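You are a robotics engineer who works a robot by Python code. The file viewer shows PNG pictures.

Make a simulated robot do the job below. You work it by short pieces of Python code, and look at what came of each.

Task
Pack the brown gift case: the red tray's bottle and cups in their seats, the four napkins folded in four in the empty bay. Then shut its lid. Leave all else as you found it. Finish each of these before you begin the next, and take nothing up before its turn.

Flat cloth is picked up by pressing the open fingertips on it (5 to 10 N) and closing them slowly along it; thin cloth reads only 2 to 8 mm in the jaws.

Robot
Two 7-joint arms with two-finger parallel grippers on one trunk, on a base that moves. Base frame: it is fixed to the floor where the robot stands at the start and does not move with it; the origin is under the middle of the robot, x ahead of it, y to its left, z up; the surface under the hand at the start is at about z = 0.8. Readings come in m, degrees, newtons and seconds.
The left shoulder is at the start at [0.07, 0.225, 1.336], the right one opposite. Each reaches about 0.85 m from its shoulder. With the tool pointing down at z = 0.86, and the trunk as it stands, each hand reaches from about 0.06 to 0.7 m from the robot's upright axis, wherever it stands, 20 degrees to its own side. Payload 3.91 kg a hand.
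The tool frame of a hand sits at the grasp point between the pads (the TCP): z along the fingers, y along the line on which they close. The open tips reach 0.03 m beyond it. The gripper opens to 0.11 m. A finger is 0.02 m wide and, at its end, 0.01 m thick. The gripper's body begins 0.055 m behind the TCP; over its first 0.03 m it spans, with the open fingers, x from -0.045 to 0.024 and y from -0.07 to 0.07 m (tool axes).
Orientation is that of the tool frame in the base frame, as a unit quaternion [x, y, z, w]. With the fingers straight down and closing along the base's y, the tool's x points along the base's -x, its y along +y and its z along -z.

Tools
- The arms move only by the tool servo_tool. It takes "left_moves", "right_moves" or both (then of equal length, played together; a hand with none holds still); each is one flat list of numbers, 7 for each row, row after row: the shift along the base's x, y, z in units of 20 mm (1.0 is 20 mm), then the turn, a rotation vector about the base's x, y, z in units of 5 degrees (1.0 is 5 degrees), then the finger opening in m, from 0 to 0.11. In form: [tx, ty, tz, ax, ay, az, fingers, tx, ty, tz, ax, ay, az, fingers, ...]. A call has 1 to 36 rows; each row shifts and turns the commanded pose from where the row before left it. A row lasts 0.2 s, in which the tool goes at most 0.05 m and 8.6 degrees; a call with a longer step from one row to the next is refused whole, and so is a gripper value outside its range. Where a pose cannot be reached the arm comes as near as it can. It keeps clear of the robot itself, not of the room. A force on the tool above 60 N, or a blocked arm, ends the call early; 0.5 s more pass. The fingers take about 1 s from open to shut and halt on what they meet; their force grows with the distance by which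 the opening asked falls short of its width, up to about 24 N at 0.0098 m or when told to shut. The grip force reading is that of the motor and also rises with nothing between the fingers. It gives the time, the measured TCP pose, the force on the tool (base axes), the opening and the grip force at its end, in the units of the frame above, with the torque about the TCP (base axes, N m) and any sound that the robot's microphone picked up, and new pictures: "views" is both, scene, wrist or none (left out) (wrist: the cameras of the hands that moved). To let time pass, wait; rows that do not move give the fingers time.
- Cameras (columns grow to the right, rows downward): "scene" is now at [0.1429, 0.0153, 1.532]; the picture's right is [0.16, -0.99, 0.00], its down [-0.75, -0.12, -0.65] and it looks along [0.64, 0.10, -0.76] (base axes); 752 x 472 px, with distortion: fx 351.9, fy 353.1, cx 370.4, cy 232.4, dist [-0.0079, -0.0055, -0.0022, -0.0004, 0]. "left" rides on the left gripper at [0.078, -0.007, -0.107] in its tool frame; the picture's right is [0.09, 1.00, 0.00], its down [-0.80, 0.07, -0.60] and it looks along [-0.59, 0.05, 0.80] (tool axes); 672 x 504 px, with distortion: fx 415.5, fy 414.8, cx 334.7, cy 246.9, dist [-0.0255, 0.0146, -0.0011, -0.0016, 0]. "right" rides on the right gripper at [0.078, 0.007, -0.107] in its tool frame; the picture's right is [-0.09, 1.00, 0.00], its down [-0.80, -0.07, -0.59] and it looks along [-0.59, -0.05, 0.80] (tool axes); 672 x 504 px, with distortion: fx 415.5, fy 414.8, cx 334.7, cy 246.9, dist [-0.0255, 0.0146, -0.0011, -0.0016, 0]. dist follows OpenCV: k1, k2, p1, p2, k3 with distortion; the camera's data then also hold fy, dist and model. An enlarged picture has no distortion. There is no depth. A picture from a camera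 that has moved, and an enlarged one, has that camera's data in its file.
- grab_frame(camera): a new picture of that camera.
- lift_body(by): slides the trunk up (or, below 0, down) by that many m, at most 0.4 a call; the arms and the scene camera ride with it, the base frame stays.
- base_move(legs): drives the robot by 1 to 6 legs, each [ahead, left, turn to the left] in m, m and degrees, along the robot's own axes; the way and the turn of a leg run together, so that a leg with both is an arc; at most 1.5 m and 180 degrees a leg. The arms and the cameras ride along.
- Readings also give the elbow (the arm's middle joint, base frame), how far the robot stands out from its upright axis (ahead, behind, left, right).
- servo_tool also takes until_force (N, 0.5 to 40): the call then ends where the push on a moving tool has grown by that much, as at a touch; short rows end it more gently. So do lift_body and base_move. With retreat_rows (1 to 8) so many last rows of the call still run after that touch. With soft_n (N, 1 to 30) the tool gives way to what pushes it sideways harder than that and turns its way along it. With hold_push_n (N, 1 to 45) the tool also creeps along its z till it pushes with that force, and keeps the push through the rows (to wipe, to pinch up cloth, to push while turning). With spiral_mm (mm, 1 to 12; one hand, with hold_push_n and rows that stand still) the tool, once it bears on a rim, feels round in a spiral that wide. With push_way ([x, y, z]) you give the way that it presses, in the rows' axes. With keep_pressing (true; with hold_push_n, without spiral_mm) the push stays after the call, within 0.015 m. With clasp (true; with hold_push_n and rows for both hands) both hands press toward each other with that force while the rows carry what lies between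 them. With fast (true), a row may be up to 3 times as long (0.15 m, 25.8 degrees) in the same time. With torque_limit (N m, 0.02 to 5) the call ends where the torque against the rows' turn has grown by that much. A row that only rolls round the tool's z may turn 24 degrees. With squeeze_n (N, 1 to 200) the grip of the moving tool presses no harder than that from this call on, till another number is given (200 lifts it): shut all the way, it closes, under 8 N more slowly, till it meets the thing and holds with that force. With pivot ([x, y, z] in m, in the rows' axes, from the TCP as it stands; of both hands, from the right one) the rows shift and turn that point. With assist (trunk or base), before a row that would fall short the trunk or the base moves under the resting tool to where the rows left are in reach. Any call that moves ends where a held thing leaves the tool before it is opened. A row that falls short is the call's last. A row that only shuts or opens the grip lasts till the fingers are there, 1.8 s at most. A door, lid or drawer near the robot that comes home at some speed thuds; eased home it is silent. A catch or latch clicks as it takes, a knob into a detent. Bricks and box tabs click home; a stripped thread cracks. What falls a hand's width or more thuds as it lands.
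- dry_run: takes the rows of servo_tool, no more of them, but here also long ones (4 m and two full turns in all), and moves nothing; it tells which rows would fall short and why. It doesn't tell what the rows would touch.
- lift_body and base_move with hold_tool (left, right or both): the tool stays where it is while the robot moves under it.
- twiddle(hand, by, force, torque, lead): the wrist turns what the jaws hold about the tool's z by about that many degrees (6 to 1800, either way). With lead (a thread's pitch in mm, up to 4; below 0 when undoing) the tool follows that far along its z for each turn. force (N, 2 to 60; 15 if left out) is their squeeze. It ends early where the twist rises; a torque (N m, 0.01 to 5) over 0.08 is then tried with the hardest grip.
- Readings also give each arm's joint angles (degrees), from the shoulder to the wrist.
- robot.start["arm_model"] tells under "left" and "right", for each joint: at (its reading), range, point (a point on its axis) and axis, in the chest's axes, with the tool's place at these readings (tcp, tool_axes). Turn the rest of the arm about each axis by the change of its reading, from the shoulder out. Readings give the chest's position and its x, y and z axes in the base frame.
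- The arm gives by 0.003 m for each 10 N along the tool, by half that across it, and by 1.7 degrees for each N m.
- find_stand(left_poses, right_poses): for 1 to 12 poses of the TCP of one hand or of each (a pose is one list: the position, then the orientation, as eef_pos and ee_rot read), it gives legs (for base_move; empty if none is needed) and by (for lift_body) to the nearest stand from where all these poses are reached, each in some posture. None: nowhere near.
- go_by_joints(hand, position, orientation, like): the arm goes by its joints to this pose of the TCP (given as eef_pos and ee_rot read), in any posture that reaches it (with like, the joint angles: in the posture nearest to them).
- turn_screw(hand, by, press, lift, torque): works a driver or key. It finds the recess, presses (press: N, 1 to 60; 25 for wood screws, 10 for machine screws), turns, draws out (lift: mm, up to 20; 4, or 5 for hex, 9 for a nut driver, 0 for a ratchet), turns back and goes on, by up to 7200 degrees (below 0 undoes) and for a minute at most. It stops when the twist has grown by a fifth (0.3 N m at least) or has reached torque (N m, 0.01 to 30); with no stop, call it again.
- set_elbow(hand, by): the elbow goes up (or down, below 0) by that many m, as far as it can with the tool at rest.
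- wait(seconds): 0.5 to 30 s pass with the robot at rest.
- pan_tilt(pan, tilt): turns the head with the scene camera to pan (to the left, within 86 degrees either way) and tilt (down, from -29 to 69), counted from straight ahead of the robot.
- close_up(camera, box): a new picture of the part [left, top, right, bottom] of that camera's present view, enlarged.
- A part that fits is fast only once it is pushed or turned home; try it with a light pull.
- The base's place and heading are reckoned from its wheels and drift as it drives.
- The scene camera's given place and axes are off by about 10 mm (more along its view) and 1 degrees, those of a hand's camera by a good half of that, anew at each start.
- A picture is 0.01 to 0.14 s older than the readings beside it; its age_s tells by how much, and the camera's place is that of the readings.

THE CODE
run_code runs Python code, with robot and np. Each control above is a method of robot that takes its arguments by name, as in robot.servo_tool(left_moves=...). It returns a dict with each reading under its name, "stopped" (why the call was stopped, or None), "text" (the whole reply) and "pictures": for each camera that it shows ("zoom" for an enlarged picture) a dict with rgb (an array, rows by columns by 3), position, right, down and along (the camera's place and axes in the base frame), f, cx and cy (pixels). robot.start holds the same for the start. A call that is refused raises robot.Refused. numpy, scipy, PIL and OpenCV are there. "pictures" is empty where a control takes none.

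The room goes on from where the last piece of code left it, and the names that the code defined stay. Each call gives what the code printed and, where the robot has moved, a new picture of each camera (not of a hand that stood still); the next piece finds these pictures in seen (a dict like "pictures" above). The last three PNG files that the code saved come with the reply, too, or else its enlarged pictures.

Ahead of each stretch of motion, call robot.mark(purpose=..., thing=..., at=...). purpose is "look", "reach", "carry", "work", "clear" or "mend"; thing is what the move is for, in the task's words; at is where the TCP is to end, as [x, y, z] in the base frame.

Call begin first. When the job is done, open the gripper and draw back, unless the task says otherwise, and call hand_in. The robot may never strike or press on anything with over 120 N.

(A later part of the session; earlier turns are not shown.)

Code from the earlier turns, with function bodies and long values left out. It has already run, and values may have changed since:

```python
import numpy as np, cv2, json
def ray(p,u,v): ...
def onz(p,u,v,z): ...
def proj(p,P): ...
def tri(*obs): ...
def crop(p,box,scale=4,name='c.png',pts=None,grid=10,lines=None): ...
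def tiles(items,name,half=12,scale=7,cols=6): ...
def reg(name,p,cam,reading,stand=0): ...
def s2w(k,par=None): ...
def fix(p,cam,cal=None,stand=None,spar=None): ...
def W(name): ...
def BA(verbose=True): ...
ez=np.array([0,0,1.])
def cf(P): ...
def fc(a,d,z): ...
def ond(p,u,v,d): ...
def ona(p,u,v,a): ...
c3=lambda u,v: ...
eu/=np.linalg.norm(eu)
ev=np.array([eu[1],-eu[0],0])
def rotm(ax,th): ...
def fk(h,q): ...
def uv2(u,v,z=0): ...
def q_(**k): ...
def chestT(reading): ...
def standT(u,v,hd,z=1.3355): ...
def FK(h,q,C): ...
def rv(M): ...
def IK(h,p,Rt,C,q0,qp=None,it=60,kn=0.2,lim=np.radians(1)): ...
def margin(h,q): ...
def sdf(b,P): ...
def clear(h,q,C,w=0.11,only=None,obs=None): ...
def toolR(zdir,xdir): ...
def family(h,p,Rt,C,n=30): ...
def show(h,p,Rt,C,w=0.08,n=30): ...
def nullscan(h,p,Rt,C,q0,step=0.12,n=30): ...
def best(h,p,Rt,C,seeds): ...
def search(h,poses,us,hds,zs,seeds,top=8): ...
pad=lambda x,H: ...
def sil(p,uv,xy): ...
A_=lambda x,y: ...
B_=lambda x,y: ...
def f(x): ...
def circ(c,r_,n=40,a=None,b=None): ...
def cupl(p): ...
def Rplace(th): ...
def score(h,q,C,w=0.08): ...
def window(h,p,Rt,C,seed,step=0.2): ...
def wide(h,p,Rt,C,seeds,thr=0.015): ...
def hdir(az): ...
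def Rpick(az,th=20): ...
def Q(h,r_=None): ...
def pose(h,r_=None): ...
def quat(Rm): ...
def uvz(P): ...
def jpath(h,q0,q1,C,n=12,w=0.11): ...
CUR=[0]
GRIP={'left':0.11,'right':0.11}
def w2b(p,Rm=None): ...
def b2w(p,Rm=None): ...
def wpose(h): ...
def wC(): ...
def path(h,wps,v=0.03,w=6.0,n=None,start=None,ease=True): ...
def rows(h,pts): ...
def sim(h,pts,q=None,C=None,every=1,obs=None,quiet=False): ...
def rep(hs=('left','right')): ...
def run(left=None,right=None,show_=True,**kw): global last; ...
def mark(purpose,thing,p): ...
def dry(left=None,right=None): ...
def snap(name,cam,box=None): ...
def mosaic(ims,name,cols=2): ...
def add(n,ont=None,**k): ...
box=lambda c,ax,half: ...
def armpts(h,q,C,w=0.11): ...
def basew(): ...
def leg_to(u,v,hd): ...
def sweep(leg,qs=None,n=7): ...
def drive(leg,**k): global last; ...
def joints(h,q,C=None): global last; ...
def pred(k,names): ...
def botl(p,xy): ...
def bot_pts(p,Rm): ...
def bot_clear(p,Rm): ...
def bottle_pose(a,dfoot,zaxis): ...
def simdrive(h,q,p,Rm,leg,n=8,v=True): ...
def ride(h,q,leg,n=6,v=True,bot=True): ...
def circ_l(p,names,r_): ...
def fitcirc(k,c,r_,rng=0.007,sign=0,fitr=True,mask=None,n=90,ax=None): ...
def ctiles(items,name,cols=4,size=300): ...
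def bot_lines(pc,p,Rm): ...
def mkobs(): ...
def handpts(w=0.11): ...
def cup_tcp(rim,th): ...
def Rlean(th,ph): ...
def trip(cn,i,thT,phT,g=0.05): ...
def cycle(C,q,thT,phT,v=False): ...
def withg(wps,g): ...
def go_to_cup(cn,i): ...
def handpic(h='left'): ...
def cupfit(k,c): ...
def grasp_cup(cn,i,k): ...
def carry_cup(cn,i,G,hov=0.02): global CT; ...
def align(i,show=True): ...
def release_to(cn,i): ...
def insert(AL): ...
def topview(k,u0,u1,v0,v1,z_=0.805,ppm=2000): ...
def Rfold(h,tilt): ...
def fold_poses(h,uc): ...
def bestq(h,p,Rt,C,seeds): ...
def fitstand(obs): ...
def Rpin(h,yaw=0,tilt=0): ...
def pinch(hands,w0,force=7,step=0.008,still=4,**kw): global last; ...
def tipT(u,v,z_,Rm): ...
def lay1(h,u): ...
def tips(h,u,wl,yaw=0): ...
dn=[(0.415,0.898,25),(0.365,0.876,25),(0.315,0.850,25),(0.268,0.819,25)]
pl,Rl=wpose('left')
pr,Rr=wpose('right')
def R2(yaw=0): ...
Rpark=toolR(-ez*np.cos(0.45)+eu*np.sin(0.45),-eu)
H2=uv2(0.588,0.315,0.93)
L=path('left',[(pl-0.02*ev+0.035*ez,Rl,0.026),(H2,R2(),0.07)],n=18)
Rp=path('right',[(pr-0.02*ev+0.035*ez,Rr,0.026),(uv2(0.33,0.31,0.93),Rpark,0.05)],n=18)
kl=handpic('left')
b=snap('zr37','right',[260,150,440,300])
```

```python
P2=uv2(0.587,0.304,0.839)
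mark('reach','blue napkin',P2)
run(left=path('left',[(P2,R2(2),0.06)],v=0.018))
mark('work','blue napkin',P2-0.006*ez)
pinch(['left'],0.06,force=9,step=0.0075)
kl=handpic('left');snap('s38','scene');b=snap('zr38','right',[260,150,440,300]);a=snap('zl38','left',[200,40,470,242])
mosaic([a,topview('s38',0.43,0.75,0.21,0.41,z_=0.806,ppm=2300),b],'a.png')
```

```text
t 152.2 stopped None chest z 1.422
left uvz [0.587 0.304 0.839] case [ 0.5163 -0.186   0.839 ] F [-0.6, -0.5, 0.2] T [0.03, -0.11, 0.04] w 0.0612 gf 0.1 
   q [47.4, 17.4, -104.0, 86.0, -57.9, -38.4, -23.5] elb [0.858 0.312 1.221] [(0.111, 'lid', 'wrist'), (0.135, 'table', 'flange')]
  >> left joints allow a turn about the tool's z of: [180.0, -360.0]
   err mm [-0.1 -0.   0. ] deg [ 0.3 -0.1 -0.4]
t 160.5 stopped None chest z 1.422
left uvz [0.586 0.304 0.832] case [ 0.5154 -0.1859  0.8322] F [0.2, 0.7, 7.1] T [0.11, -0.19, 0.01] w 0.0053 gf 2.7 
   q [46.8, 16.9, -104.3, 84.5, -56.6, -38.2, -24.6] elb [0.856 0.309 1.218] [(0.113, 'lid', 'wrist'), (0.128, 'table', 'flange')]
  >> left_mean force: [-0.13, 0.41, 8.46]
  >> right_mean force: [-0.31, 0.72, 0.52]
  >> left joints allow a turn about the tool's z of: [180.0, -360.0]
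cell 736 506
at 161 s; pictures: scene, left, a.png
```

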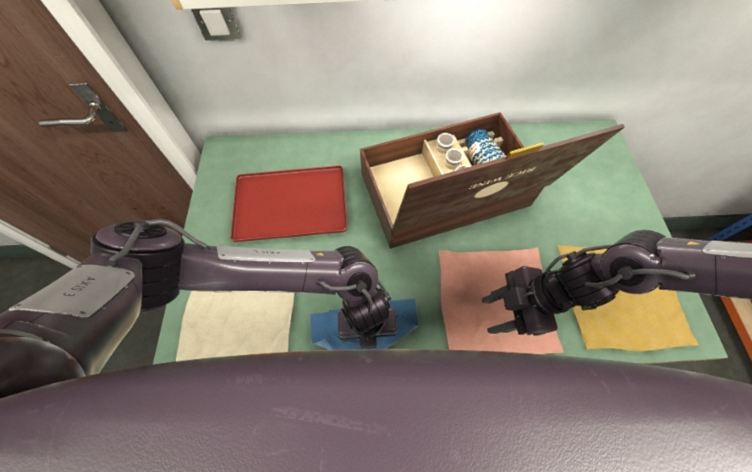

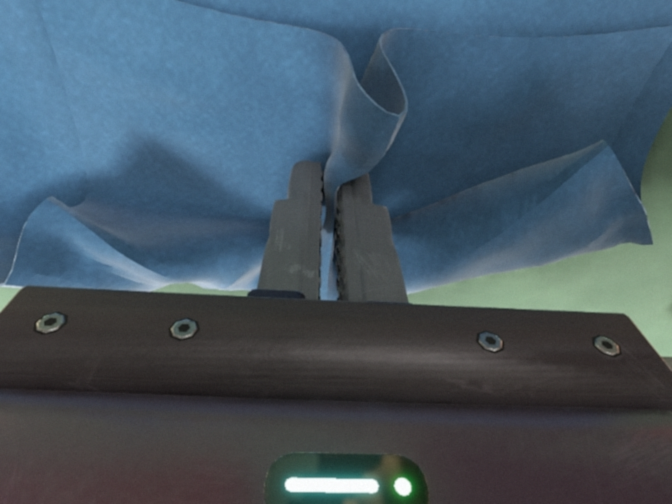

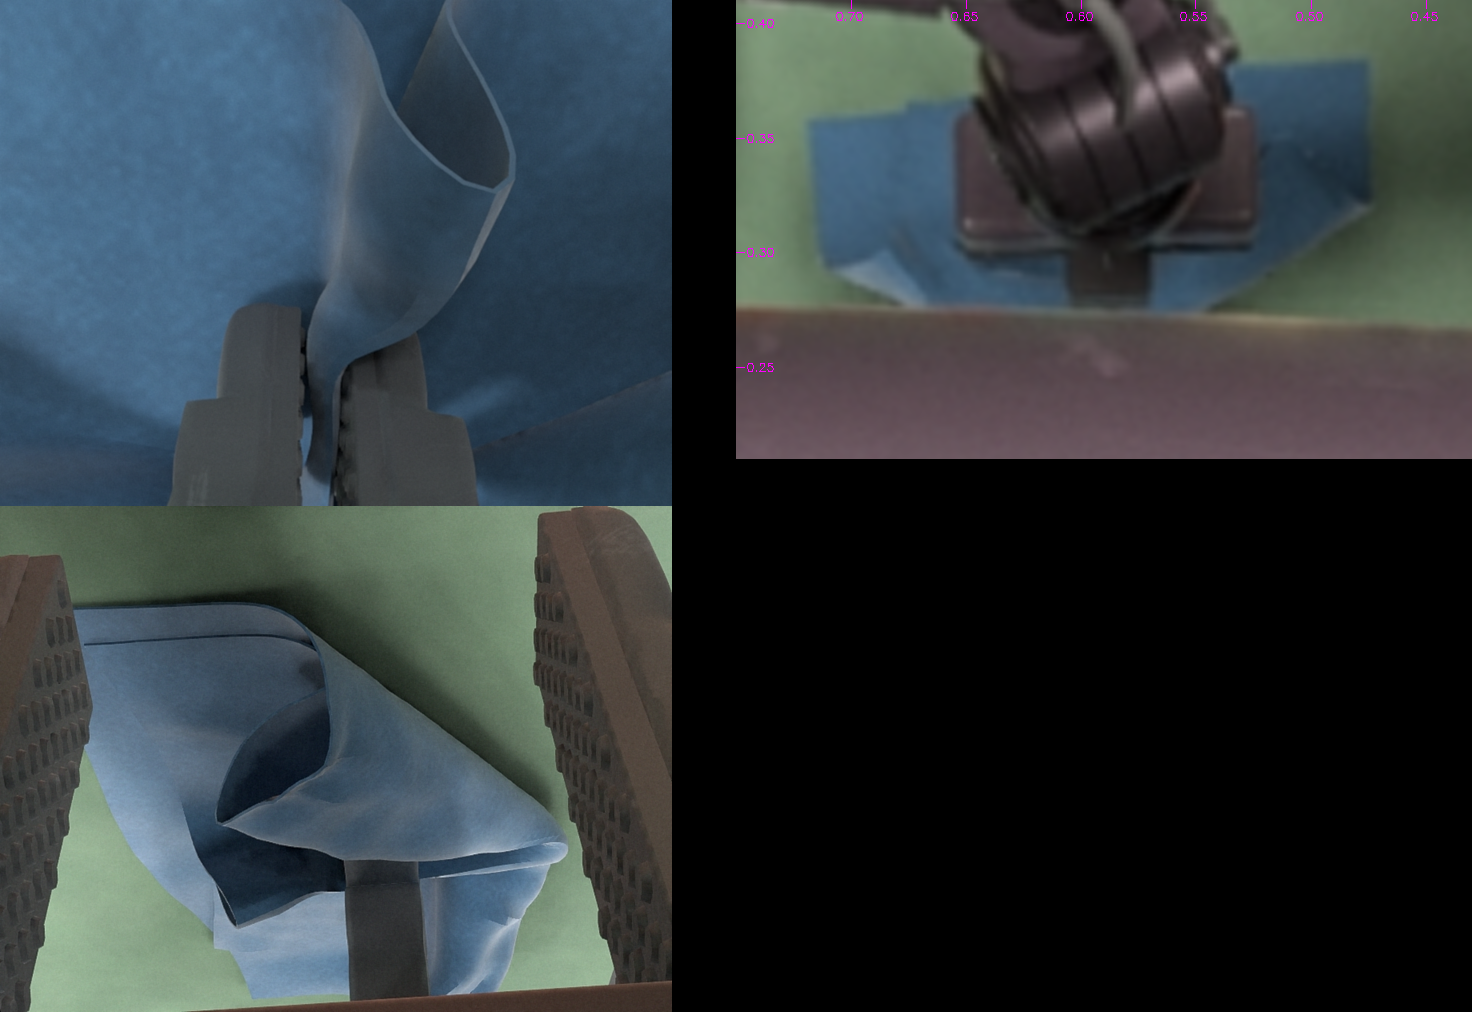

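```python
mark('mend','blue napkin',wpose('left')[0])
gs=[0.02,0.032,0.044,0.054,0.062]
last=robot.servo_tool(left_moves=[x for g in gs for x in [0,0,0,0,0,0,g]]);GRIP['left']=0.062;rep(['left'])
kl=handpic('left');snap('s39','scene');b=snap('zr39','right',[260,150,440,300])
mosaic([topview(kl,0.43,0.75,0.21,0.41,z_=0.806,ppm=2300),topview('s39',0.43,0.75,0.21,0.41,z_=0.806,ppm=2300),b],'a.png')
```

```text
t 163.3 stopped None chest z 1.422
left uvz [0.586 0.303 0.832] case [ 0.5157 -0.1866  0.8324] F [-0.3, -0.5, 0.9] T [0.0, -0.19, 0.01] w 0.0616 gf 0.0 
   q [46.7, 16.9, -104.3, 84.6, -56.8, -38.4, -24.4] elb [0.856 0.309 1.218] [(0.113, 'lid', 'wrist'), (0.128, 'table', 'flange')]
  >> left_mean force: [-0.31, -0.33, 0.21]
  >> right_mean force: [-0.3, 0.69, 0.47]
  >> left joints allow a turn about the tool's z of: [180.0, -360.0]
cell 736 506
at 163 s; pictures: scene, left, a.png
```

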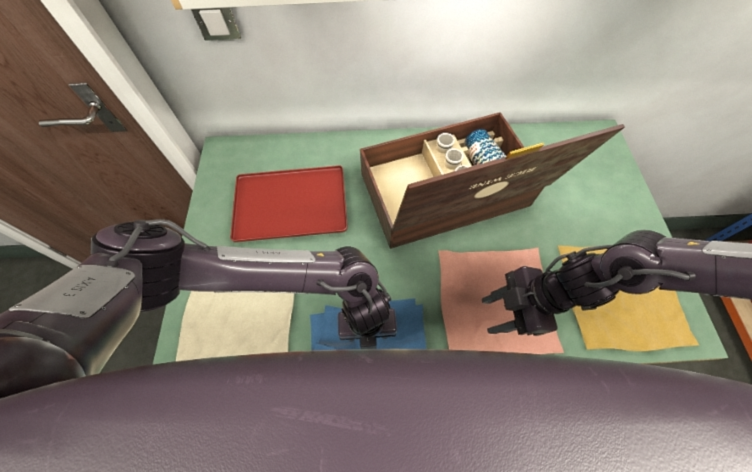

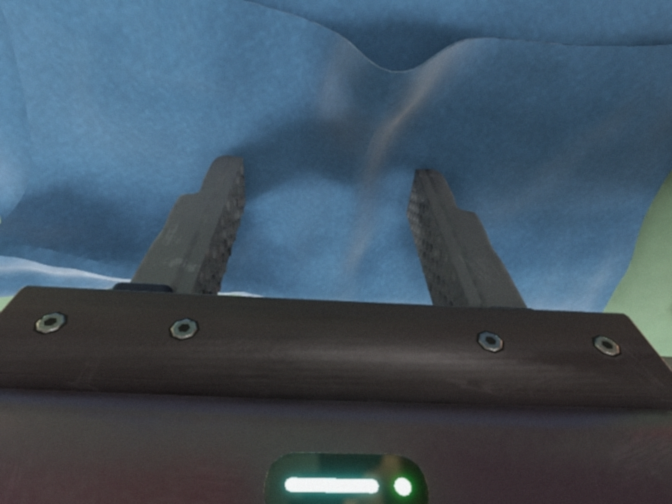

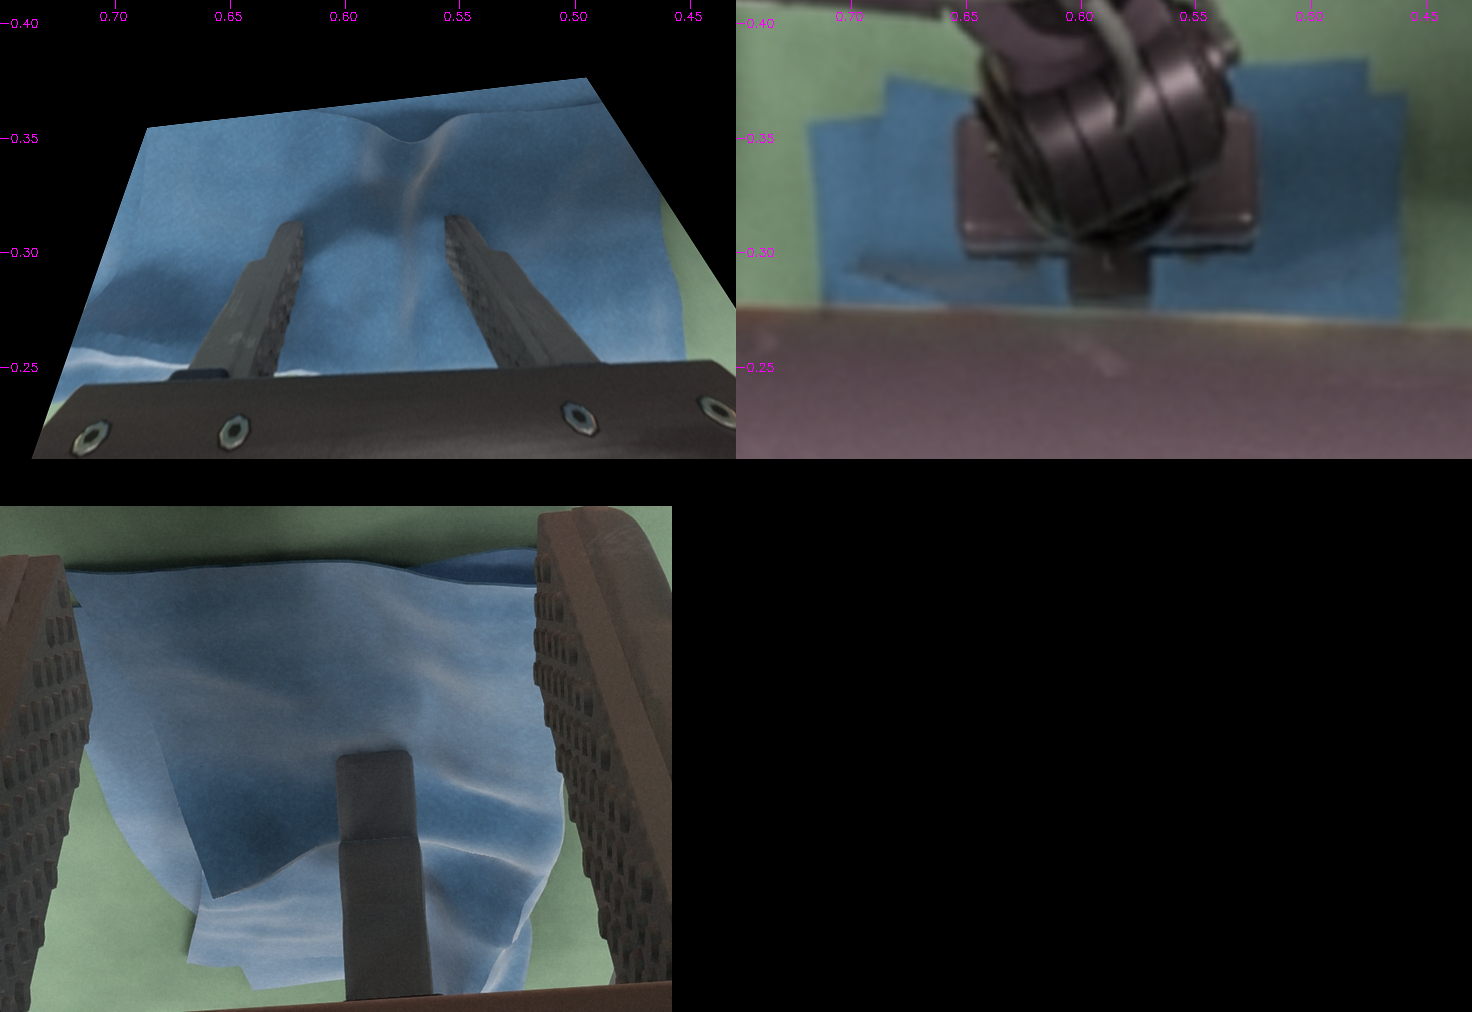

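```python
p,Rm=wpose('left');P3=uv2(0.583,0.345,0.838)
mark('mend','blue napkin',P3)
run(left=path('left',[(p+0.014*ez+0.012*ev,Rm,0.062),(P3+0.008*ez-0.005*ev,R2(2),0.062),(P3,R2(2),0.062)],v=0.015),show_=False)
def pressrows(h,steps,force,**kw):
    global last
    rws=[]
    for d,g in steps: rws+=list(s2w(CUR[0])[0].T@np.array(d,float)/0.02)+[0,0,0,g]
    last=robot.servo_tool(**{h+'_moves':[float(x) for x in rws]},hold_push_n=force,**kw);GRIP[h]=steps[-1][1];rep([h])
Z0=np.zeros(3)
pressrows('left',[(Z0,0.062)]*4+[(0.003*eu,0.068),(0.003*eu,0.074),(0.003*eu,0.080),(Z0,0.080)],6)
kl=handpic('left');snap('s40','scene');b=snap('zr40','right',[260,150,440,300])
mosaic([topview(kl,0.43,0.75,0.21,0.41,z_=0.806,ppm=2300),topview('s40',0.43,0.75,0.21,0.41,z_=0.806,ppm=2300),b],'a.png')
```

```text
t 166.6 stopped None chest z 1.422
left uvz [0.59  0.346 0.832] case [ 0.5076 -0.145   0.8324] F [-2.1, -3.5, 5.6] T [0.27, -0.08, -0.03] w 0.0798 gf 0.0 
   q [49.0, 16.8, -102.6, 79.8, -56.3, -34.0, -29.0] elb [0.855 0.317 1.227] [(0.09, 'lid', 'wrist'), (0.129, 'table', 'flange')]
  >> left joints allow a turn about the tool's z of: [170.0, -350.0]
cell 736 506
at 167 s; pictures: scene, left, a.png
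```

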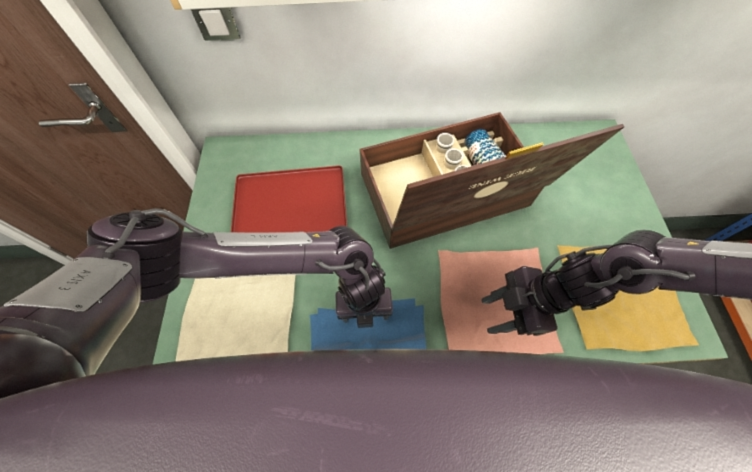

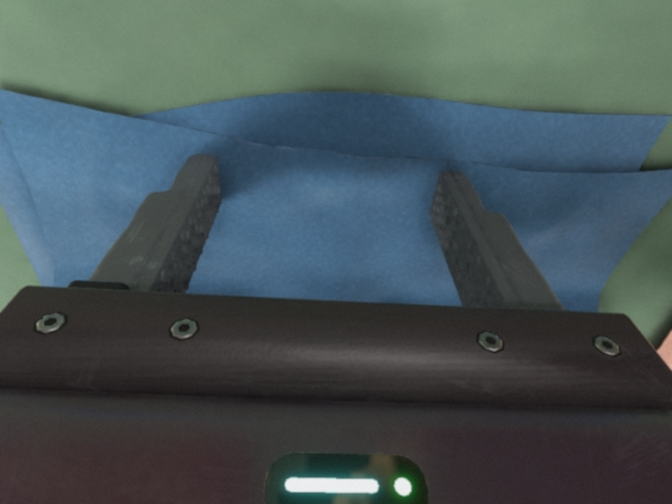

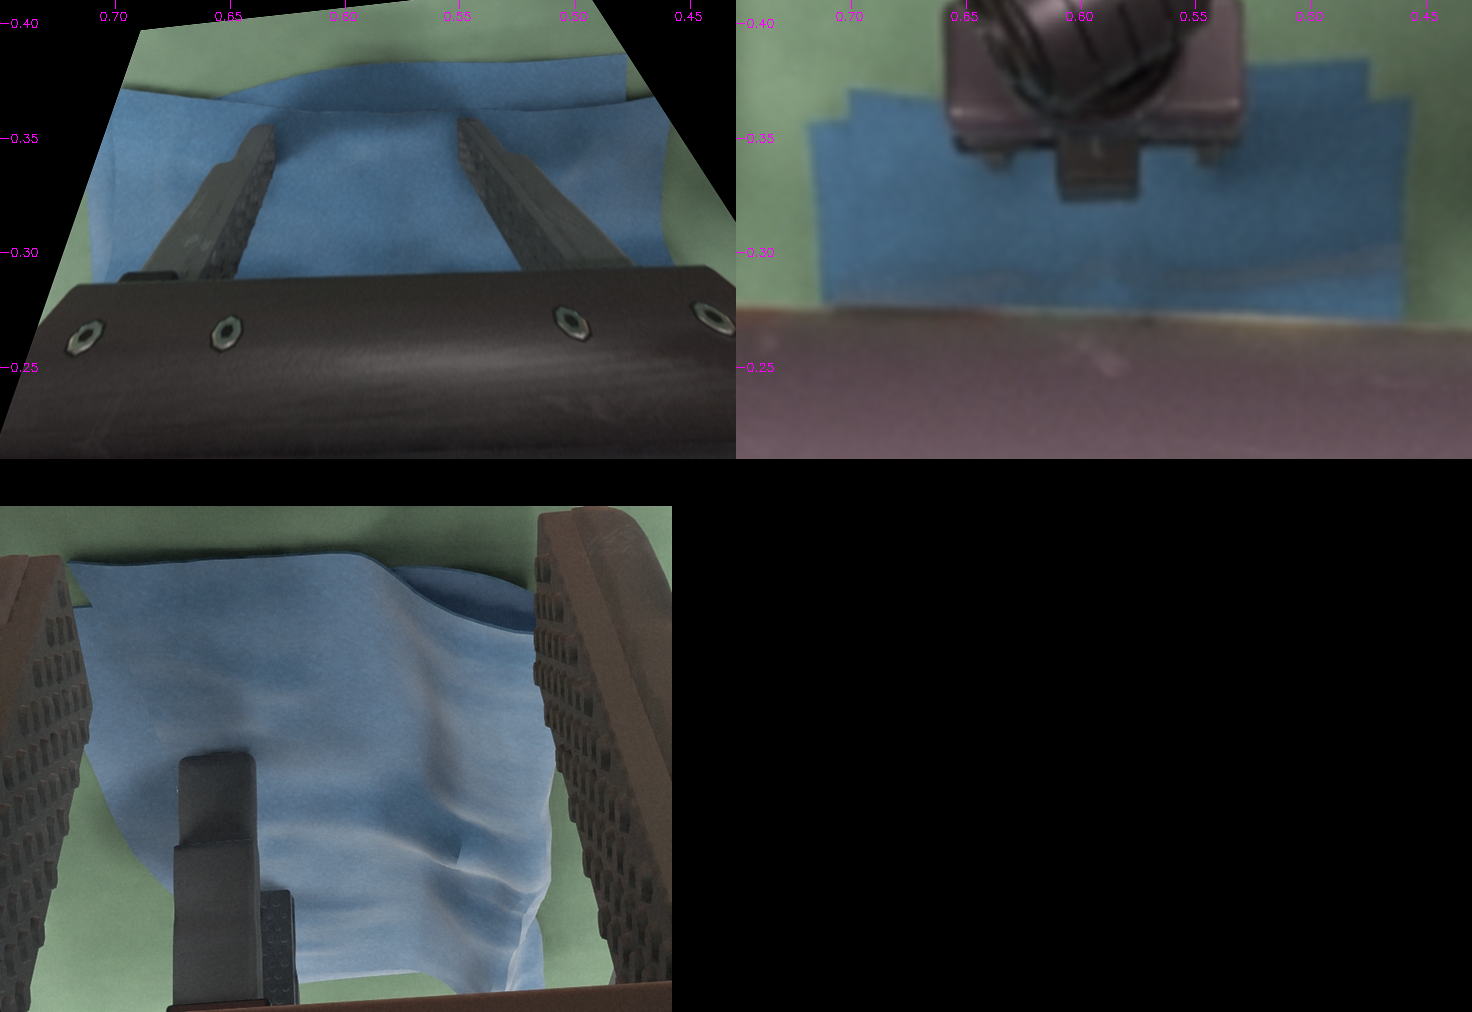

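```python
p,Rm=wpose('left');P4=uv2(0.586,0.255,0.865)
mark('reach','blue napkin',P4-0.03*ez)
run(left=path('left',[(p+0.03*ez-0.01*ev,Rm,0.08),(P4,R2(2),0.08)],v=0.022))
kl=handpic('left');b=snap('zr41','right',[260,150,440,300])
mosaic([topview(kl,0.43,0.75,0.21,0.41,z_=0.81,ppm=2300),b],'a.png')
```

```text
t 168.8 stopped None chest z 1.4219
left uvz [0.589 0.254 0.863] case [ 0.5316 -0.2335  0.8629] F [0.0, -0.5, -1.1] T [0.12, -0.05, -0.01] w 0.0801 gf 0.0 
   q [45.0, 19.9, -103.9, 96.2, -62.0, -45.0, -15.3] elb [0.871 0.301 1.215] [(0.143, 'lid', 'wrist'), (0.158, 'table', 'flange')]
  >> left joints allow a turn about the tool's z of: [190.0, -360.0]
   err mm [ 0.2  3.  -2.1] deg [-0.1 -0.1  0.3]
cell 736 506
at 169 s; pictures: scene, left, a.png
```

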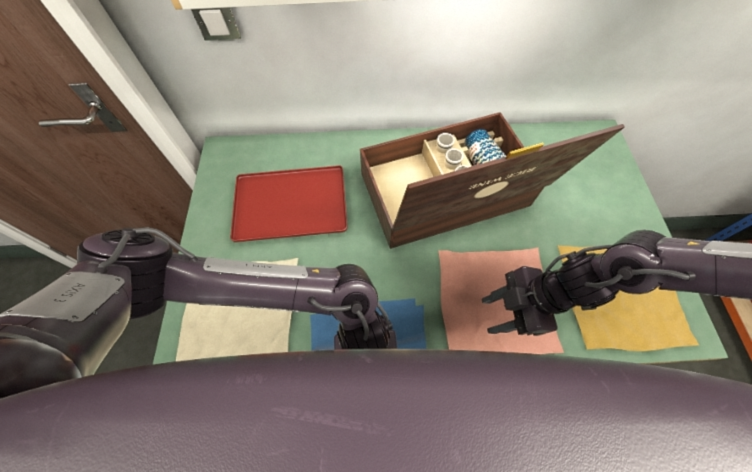

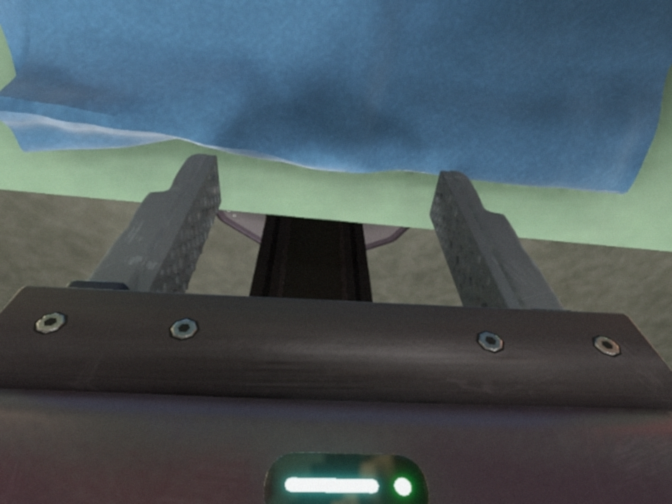

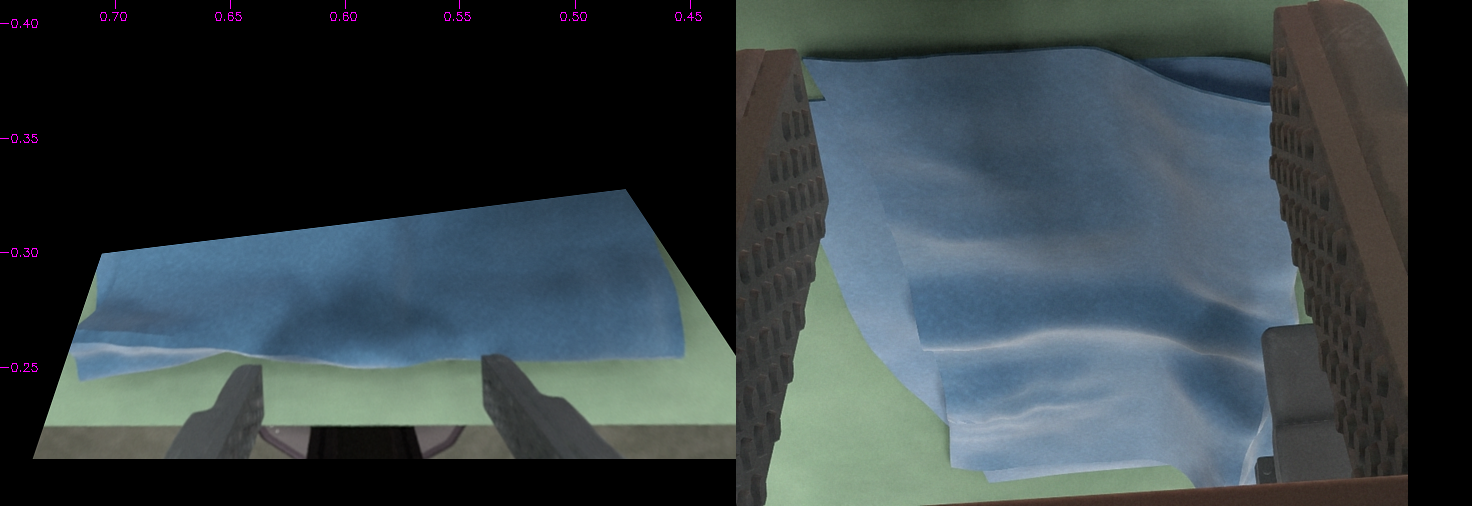

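```python
P4=uv2(0.586,0.258,0.837)
mark('work','blue napkin',P4-0.005*ez)
run(left=path('left',[(P4,R2(1),0.08)],v=0.012),show_=False)
pressrows('left',[(Z0,0.08)]*4+[(Z0,g) for g in (0.07,0.06,0.05,0.04,0.03,0.02,0.013)],8)
kl=handpic('left');snap('s42','scene');b=snap('zr42','right',[260,150,440,300])
mosaic([topview('s42',0.43,0.75,0.21,0.41,z_=0.806,ppm=2300),b],'a.png')
```

```text
t 175.0 stopped None chest z 1.4221
left uvz [0.585 0.259 0.832] case [ 0.5268 -0.2295  0.8321] F [-0.6, 1.4, 10.0] T [0.07, -0.22, -0.01] w 0.0171 gf 10.5 
   q [43.9, 17.6, -106.1, 89.3, -55.8, -43.2, -22.2] elb [0.86  0.298 1.208] [(0.128, 'table', 'flange'), (0.145, 'lid', 'wrist')]
  >> left_mean force: [-0.09, -0.17, 6.44]
  >> right_mean force: [-0.28, 0.58, 0.88]
  >> left joints allow a turn about the tool's z of: [180.0, -360.0]
cell 736 506
at 175 s; pictures: scene, left, a.png
```

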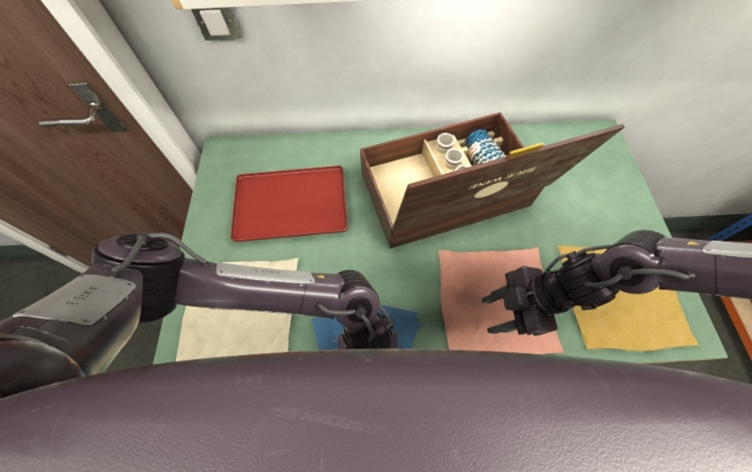

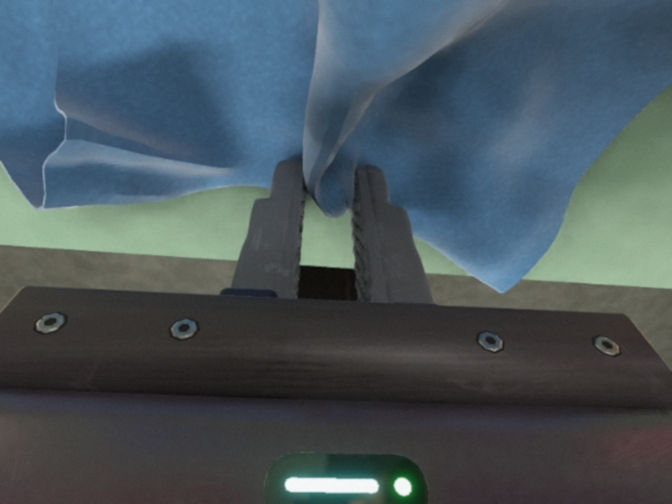

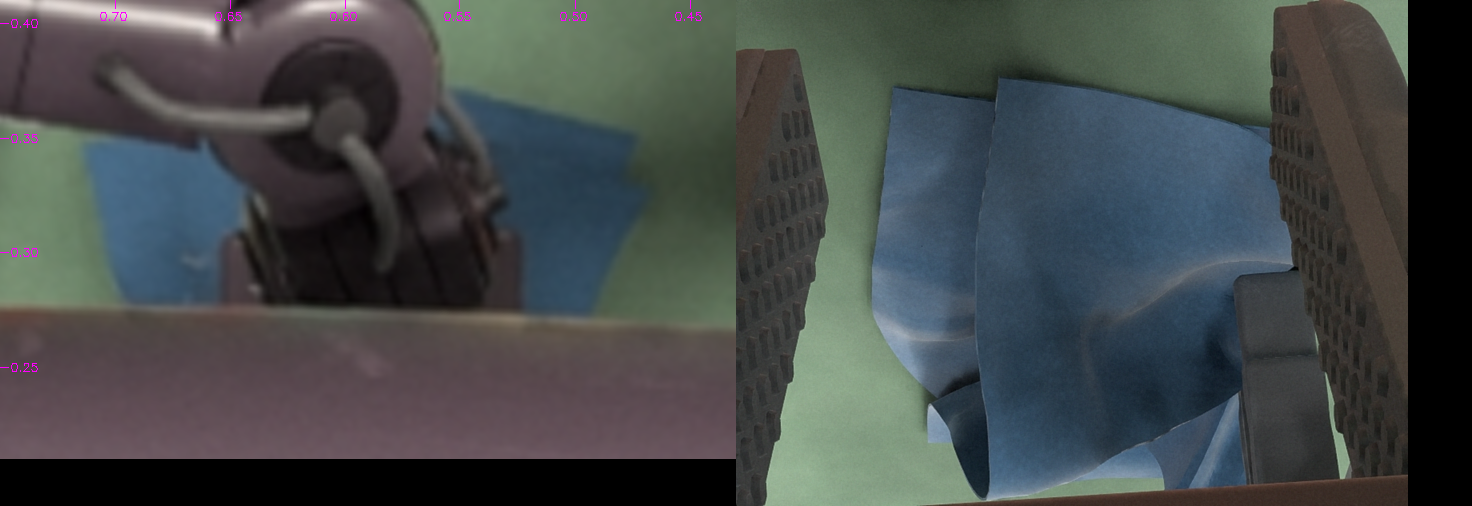

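```python
mark('mend','blue napkin',wpose('left')[0])
pressrows('left',[(Z0,g) for g in (0.026,0.036,0.046,0.056,0.066,0.075,0.083)],8)
kl=handpic('left');snap('s43','scene');b=snap('zr43','right',[260,150,440,300])
mosaic([topview('s43',0.43,0.75,0.21,0.41,z_=0.806,ppm=2300),b],'a.png')
```

```text
t 178.9 stopped None chest z 1.422
left uvz [0.585 0.258 0.832] case [ 0.527  -0.2302  0.832 ] F [-0.7, 0.6, 8.4] T [-0.07, -0.16, -0.1] w 0.0826 gf 0.0 
   q [43.9, 17.9, -106.0, 89.5, -55.6, -42.8, -22.5] elb [0.861 0.298 1.208] [(0.128, 'table', 'flange'), (0.145, 'lid', 'wrist')]
  >> left_mean force: [-0.74, 0.44, 7.82]
  >> right_mean force: [-0.26, 0.53, 0.89]
  >> left joints allow a turn about the tool's z of: [180.0, -360.0]
cell 736 506
at 179 s; pictures: scene, left, a.png
```

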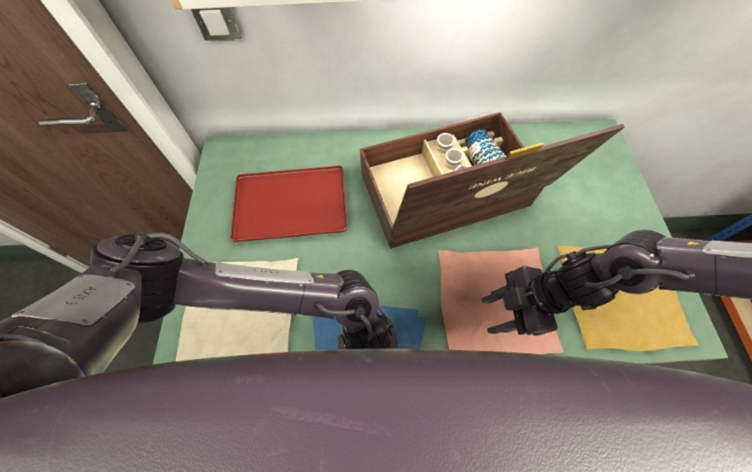

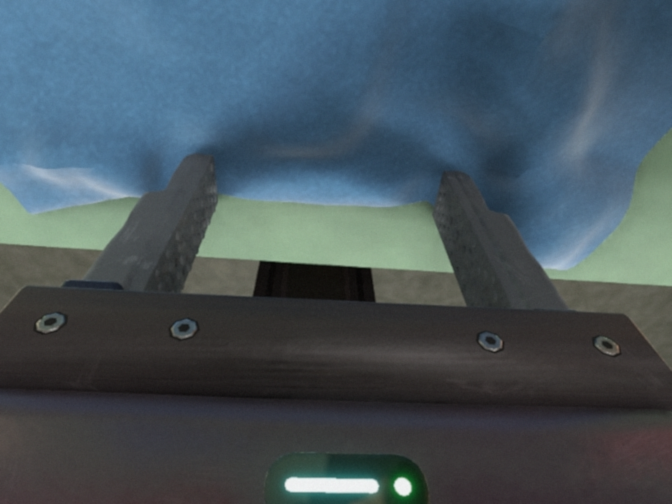

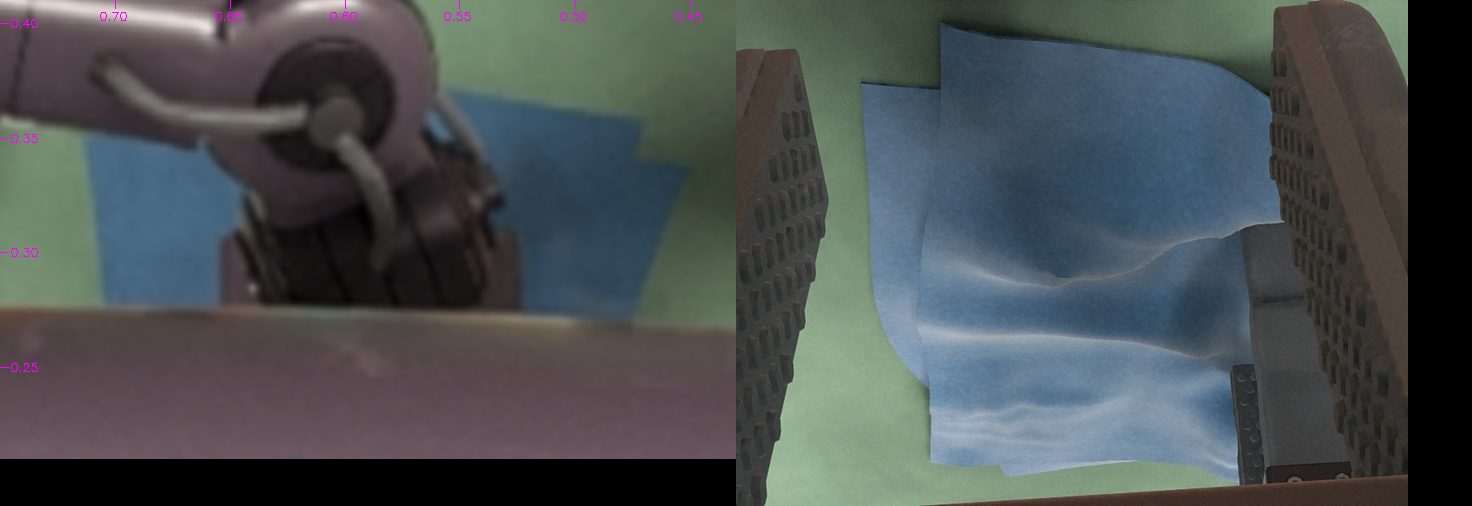

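```python
p,Rm=wpose('left');P5=uv2(0.60,0.32,0.945)
mark('mend','blue napkin',P5)
run(left=path('left',[(p+0.04*ez+0.005*ev,Rm,0.083),(P5,R2(0),0.09)],v=0.025))
kl=handpic('left');snap('s44','scene');b=snap('zr44','right',[260,150,440,300])
mosaic([topview(kl,0.43,0.75,0.19,0.41,z_=0.806,ppm=2300),topview('s44',0.43,0.75,0.19,0.41,z_=0.806,ppm=2300),b],'a.png')
```

```text
t 181.0 stopped None chest z 1.4217
left uvz [0.601 0.32  0.942] case [ 0.5252 -0.1665  0.9419] F [-0.1, -0.3, -0.6] T [-0.01, 0.0, -0.01] w 0.0886 gf 0.0 
   q [60.3, 22.5, -102.2, 104.2, -72.8, -32.5, -7.6] elb [0.882 0.346 1.277] [(0.105, 'lid', 'wrist'), (0.216, 'shelf', 'upper')]
  >> left joints allow a turn about the tool's z of: [190.0, -180.0]
   err mm [ 0.5  0.7 -3.1] deg [-0.1  0.   0.4]
cell 736 506
at 181 s; pictures: scene, left, a.png
```

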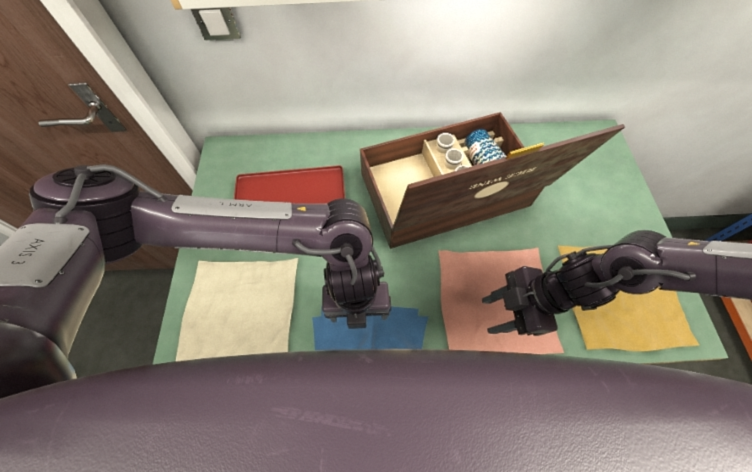

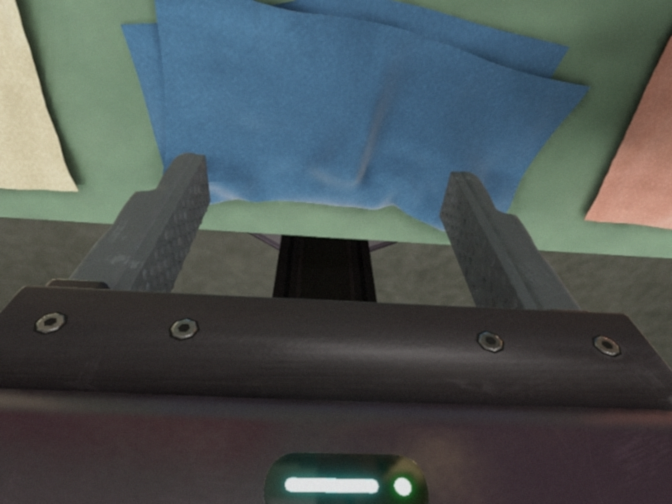

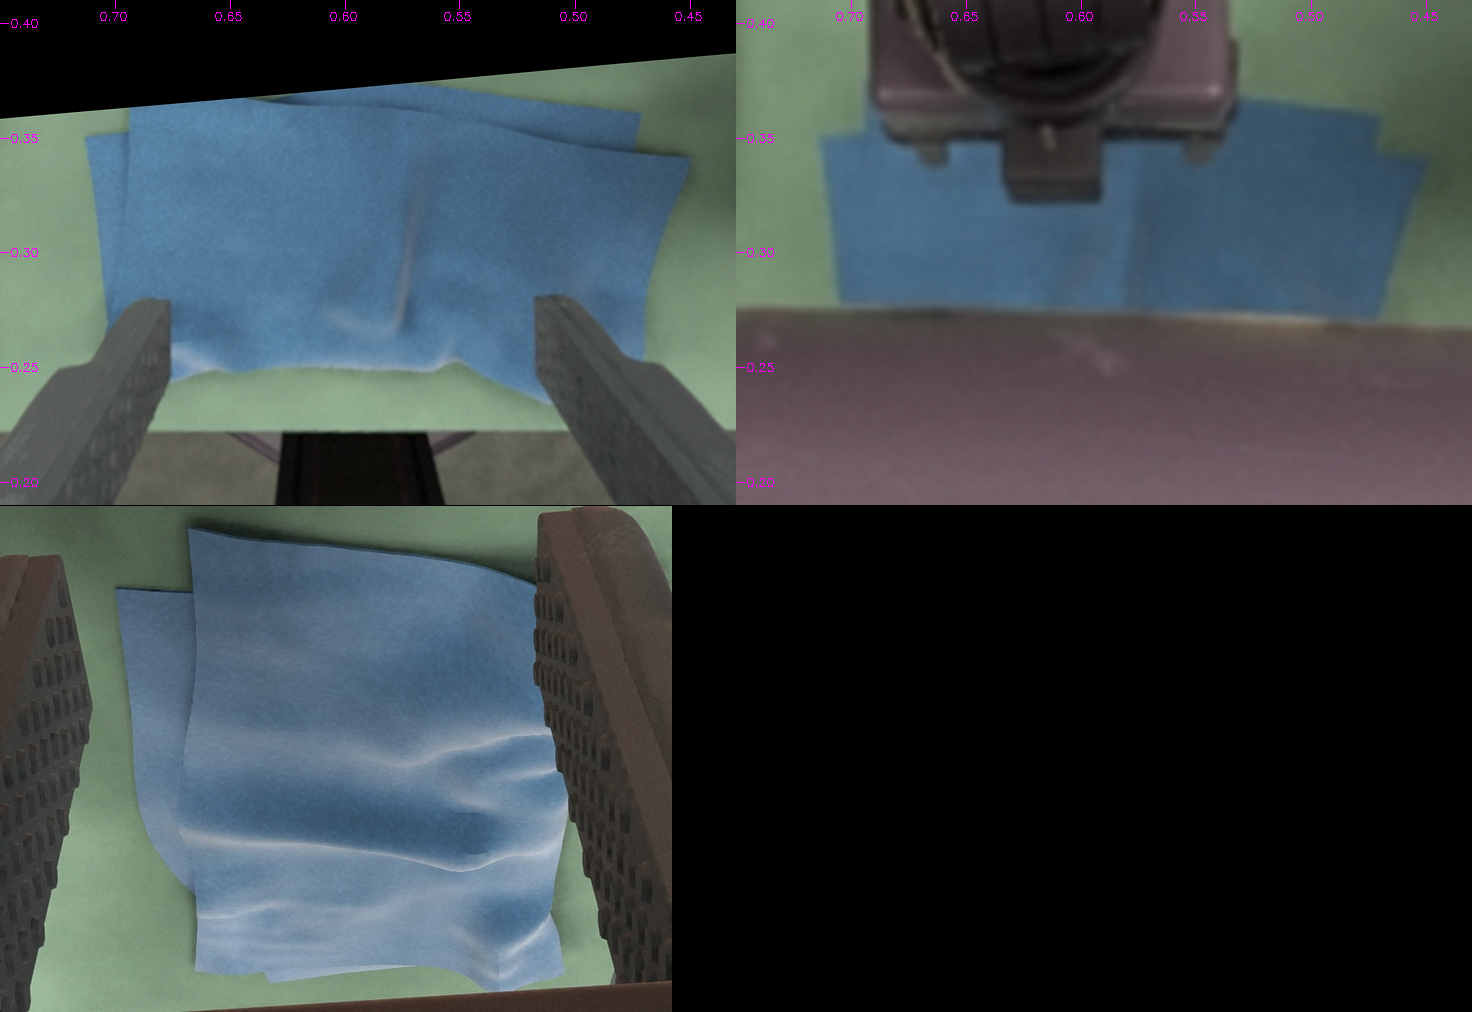

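```python
hl,hr=uv2(0.682,0.262,0.865),uv2(0.503,0.258,0.865)
pl,Rl=wpose('left');pr,Rr=wpose('right')
L=path('left',[(hl,Rpin('left',0),0.05)],n=14);Rp=path('right',[(hr,Rpin('right',-12),0.05)],n=14)
print(sim('left',L,every=7)[1],sim('right',Rp,every=7)[1],dry(L,Rp))
mark('mend','blue napkin',hl-0.03*ez)
run(L,Rp)
kl,kr=handpic('left'),handpic('right')
mosaic([topview(kl,0.56,0.76,0.19,0.41,z_=0.806,ppm=3000),topview(kr,0.42,0.62,0.19,0.41,z_=0.806,ppm=3000)],'a.png')
```

```text
0 [0.603 0.318 0.939] [  60   23 -102  104  -72  -33   -6] e0.000 elb [0.883 0.343 1.276] (0.105, 'lid', 'wrist') (0.089, 'lid', 'hand')
7 [0.648 0.286 0.897] [ 48  33 -99 105 -65 -42  31] e0.000 elb [0.931 0.296 1.245] (0.157, 'lid', 'wrist') (0.063, 'table', 'hand')
13 [0.682 0.262 0.865] [ 38  40 -95 105 -56 -47  54] e0.000 elb [0.965 0.252 1.231] (0.16, 'table', 'flange') (0.031, 'table', 'hand')
0 [0.336 0.309 0.928] [  72   68 -125  111  -28   -1   30] e0.000 elb [0.066 0.182 1.371] (0.171, 'tab', 'wrist') (0.094, 'table', 'hand')
7 [0.431 0.28  0.892] [  64   45 -122  112  -36  -28   58] e0.000 elb [0.136 0.267 1.314] (0.142, 'lid', 'wrist') (0.057, 'table', 'hand')
13 [0.503 0.258 0.865] [  56   22 -116  100  -56  -37   84] e0.000 elb [0.24  0.305 1.255] (0.115, 'lid', 'wrist') (0.031, 'table', 'hand')
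(0.031, 'table', 'hand') (0.031, 'table', 'hand') every row is in reach
t 184.9 stopped None chest z 1.4217
left uvz [0.682 0.262 0.865] case [ 0.6189 -0.2007  0.8652] F [-0.2, -1.4, -0.7] T [0.14, -0.01, -0.02] w 0.0504 gf 0.0 
   q [38.0, 39.5, -95.3, 105.4, -56.8, -47.3, 55.4] elb [0.965 0.253 1.228] [(0.161, 'table', 'flange'), (0.212, 'lid', 'wrist')]
right uvz [0.503 0.258 0.865] case [ 0.4475 -0.2533  0.8654] F [-0.3, -0.9, -0.3] T [-0.12, 0.0, 0.0] w 0.0493 gf 0.1 
   q [54.3, 23.2, -114.1, 100.9, -56.4, -39.1, 82.5] elb [0.236 0.299 1.25 ] [(0.118, 'lid', 'wrist'), (0.157, 'tab', 'fore')]
  >> left joints allow a turn about the tool's z of: [260.0, -290.0]
  >> right joints allow a turn about the tool's z of: [280.0, -280.0]
   err mm [-0.1 -0.2  0.2] deg [ 0.2  0.1 -0.1]
   err mm [-0.4 -0.3  0.4] deg [-0.2  0.1  0.1]
cell 600 659
at 185 s; pictures: scene, right, left, a.png
```

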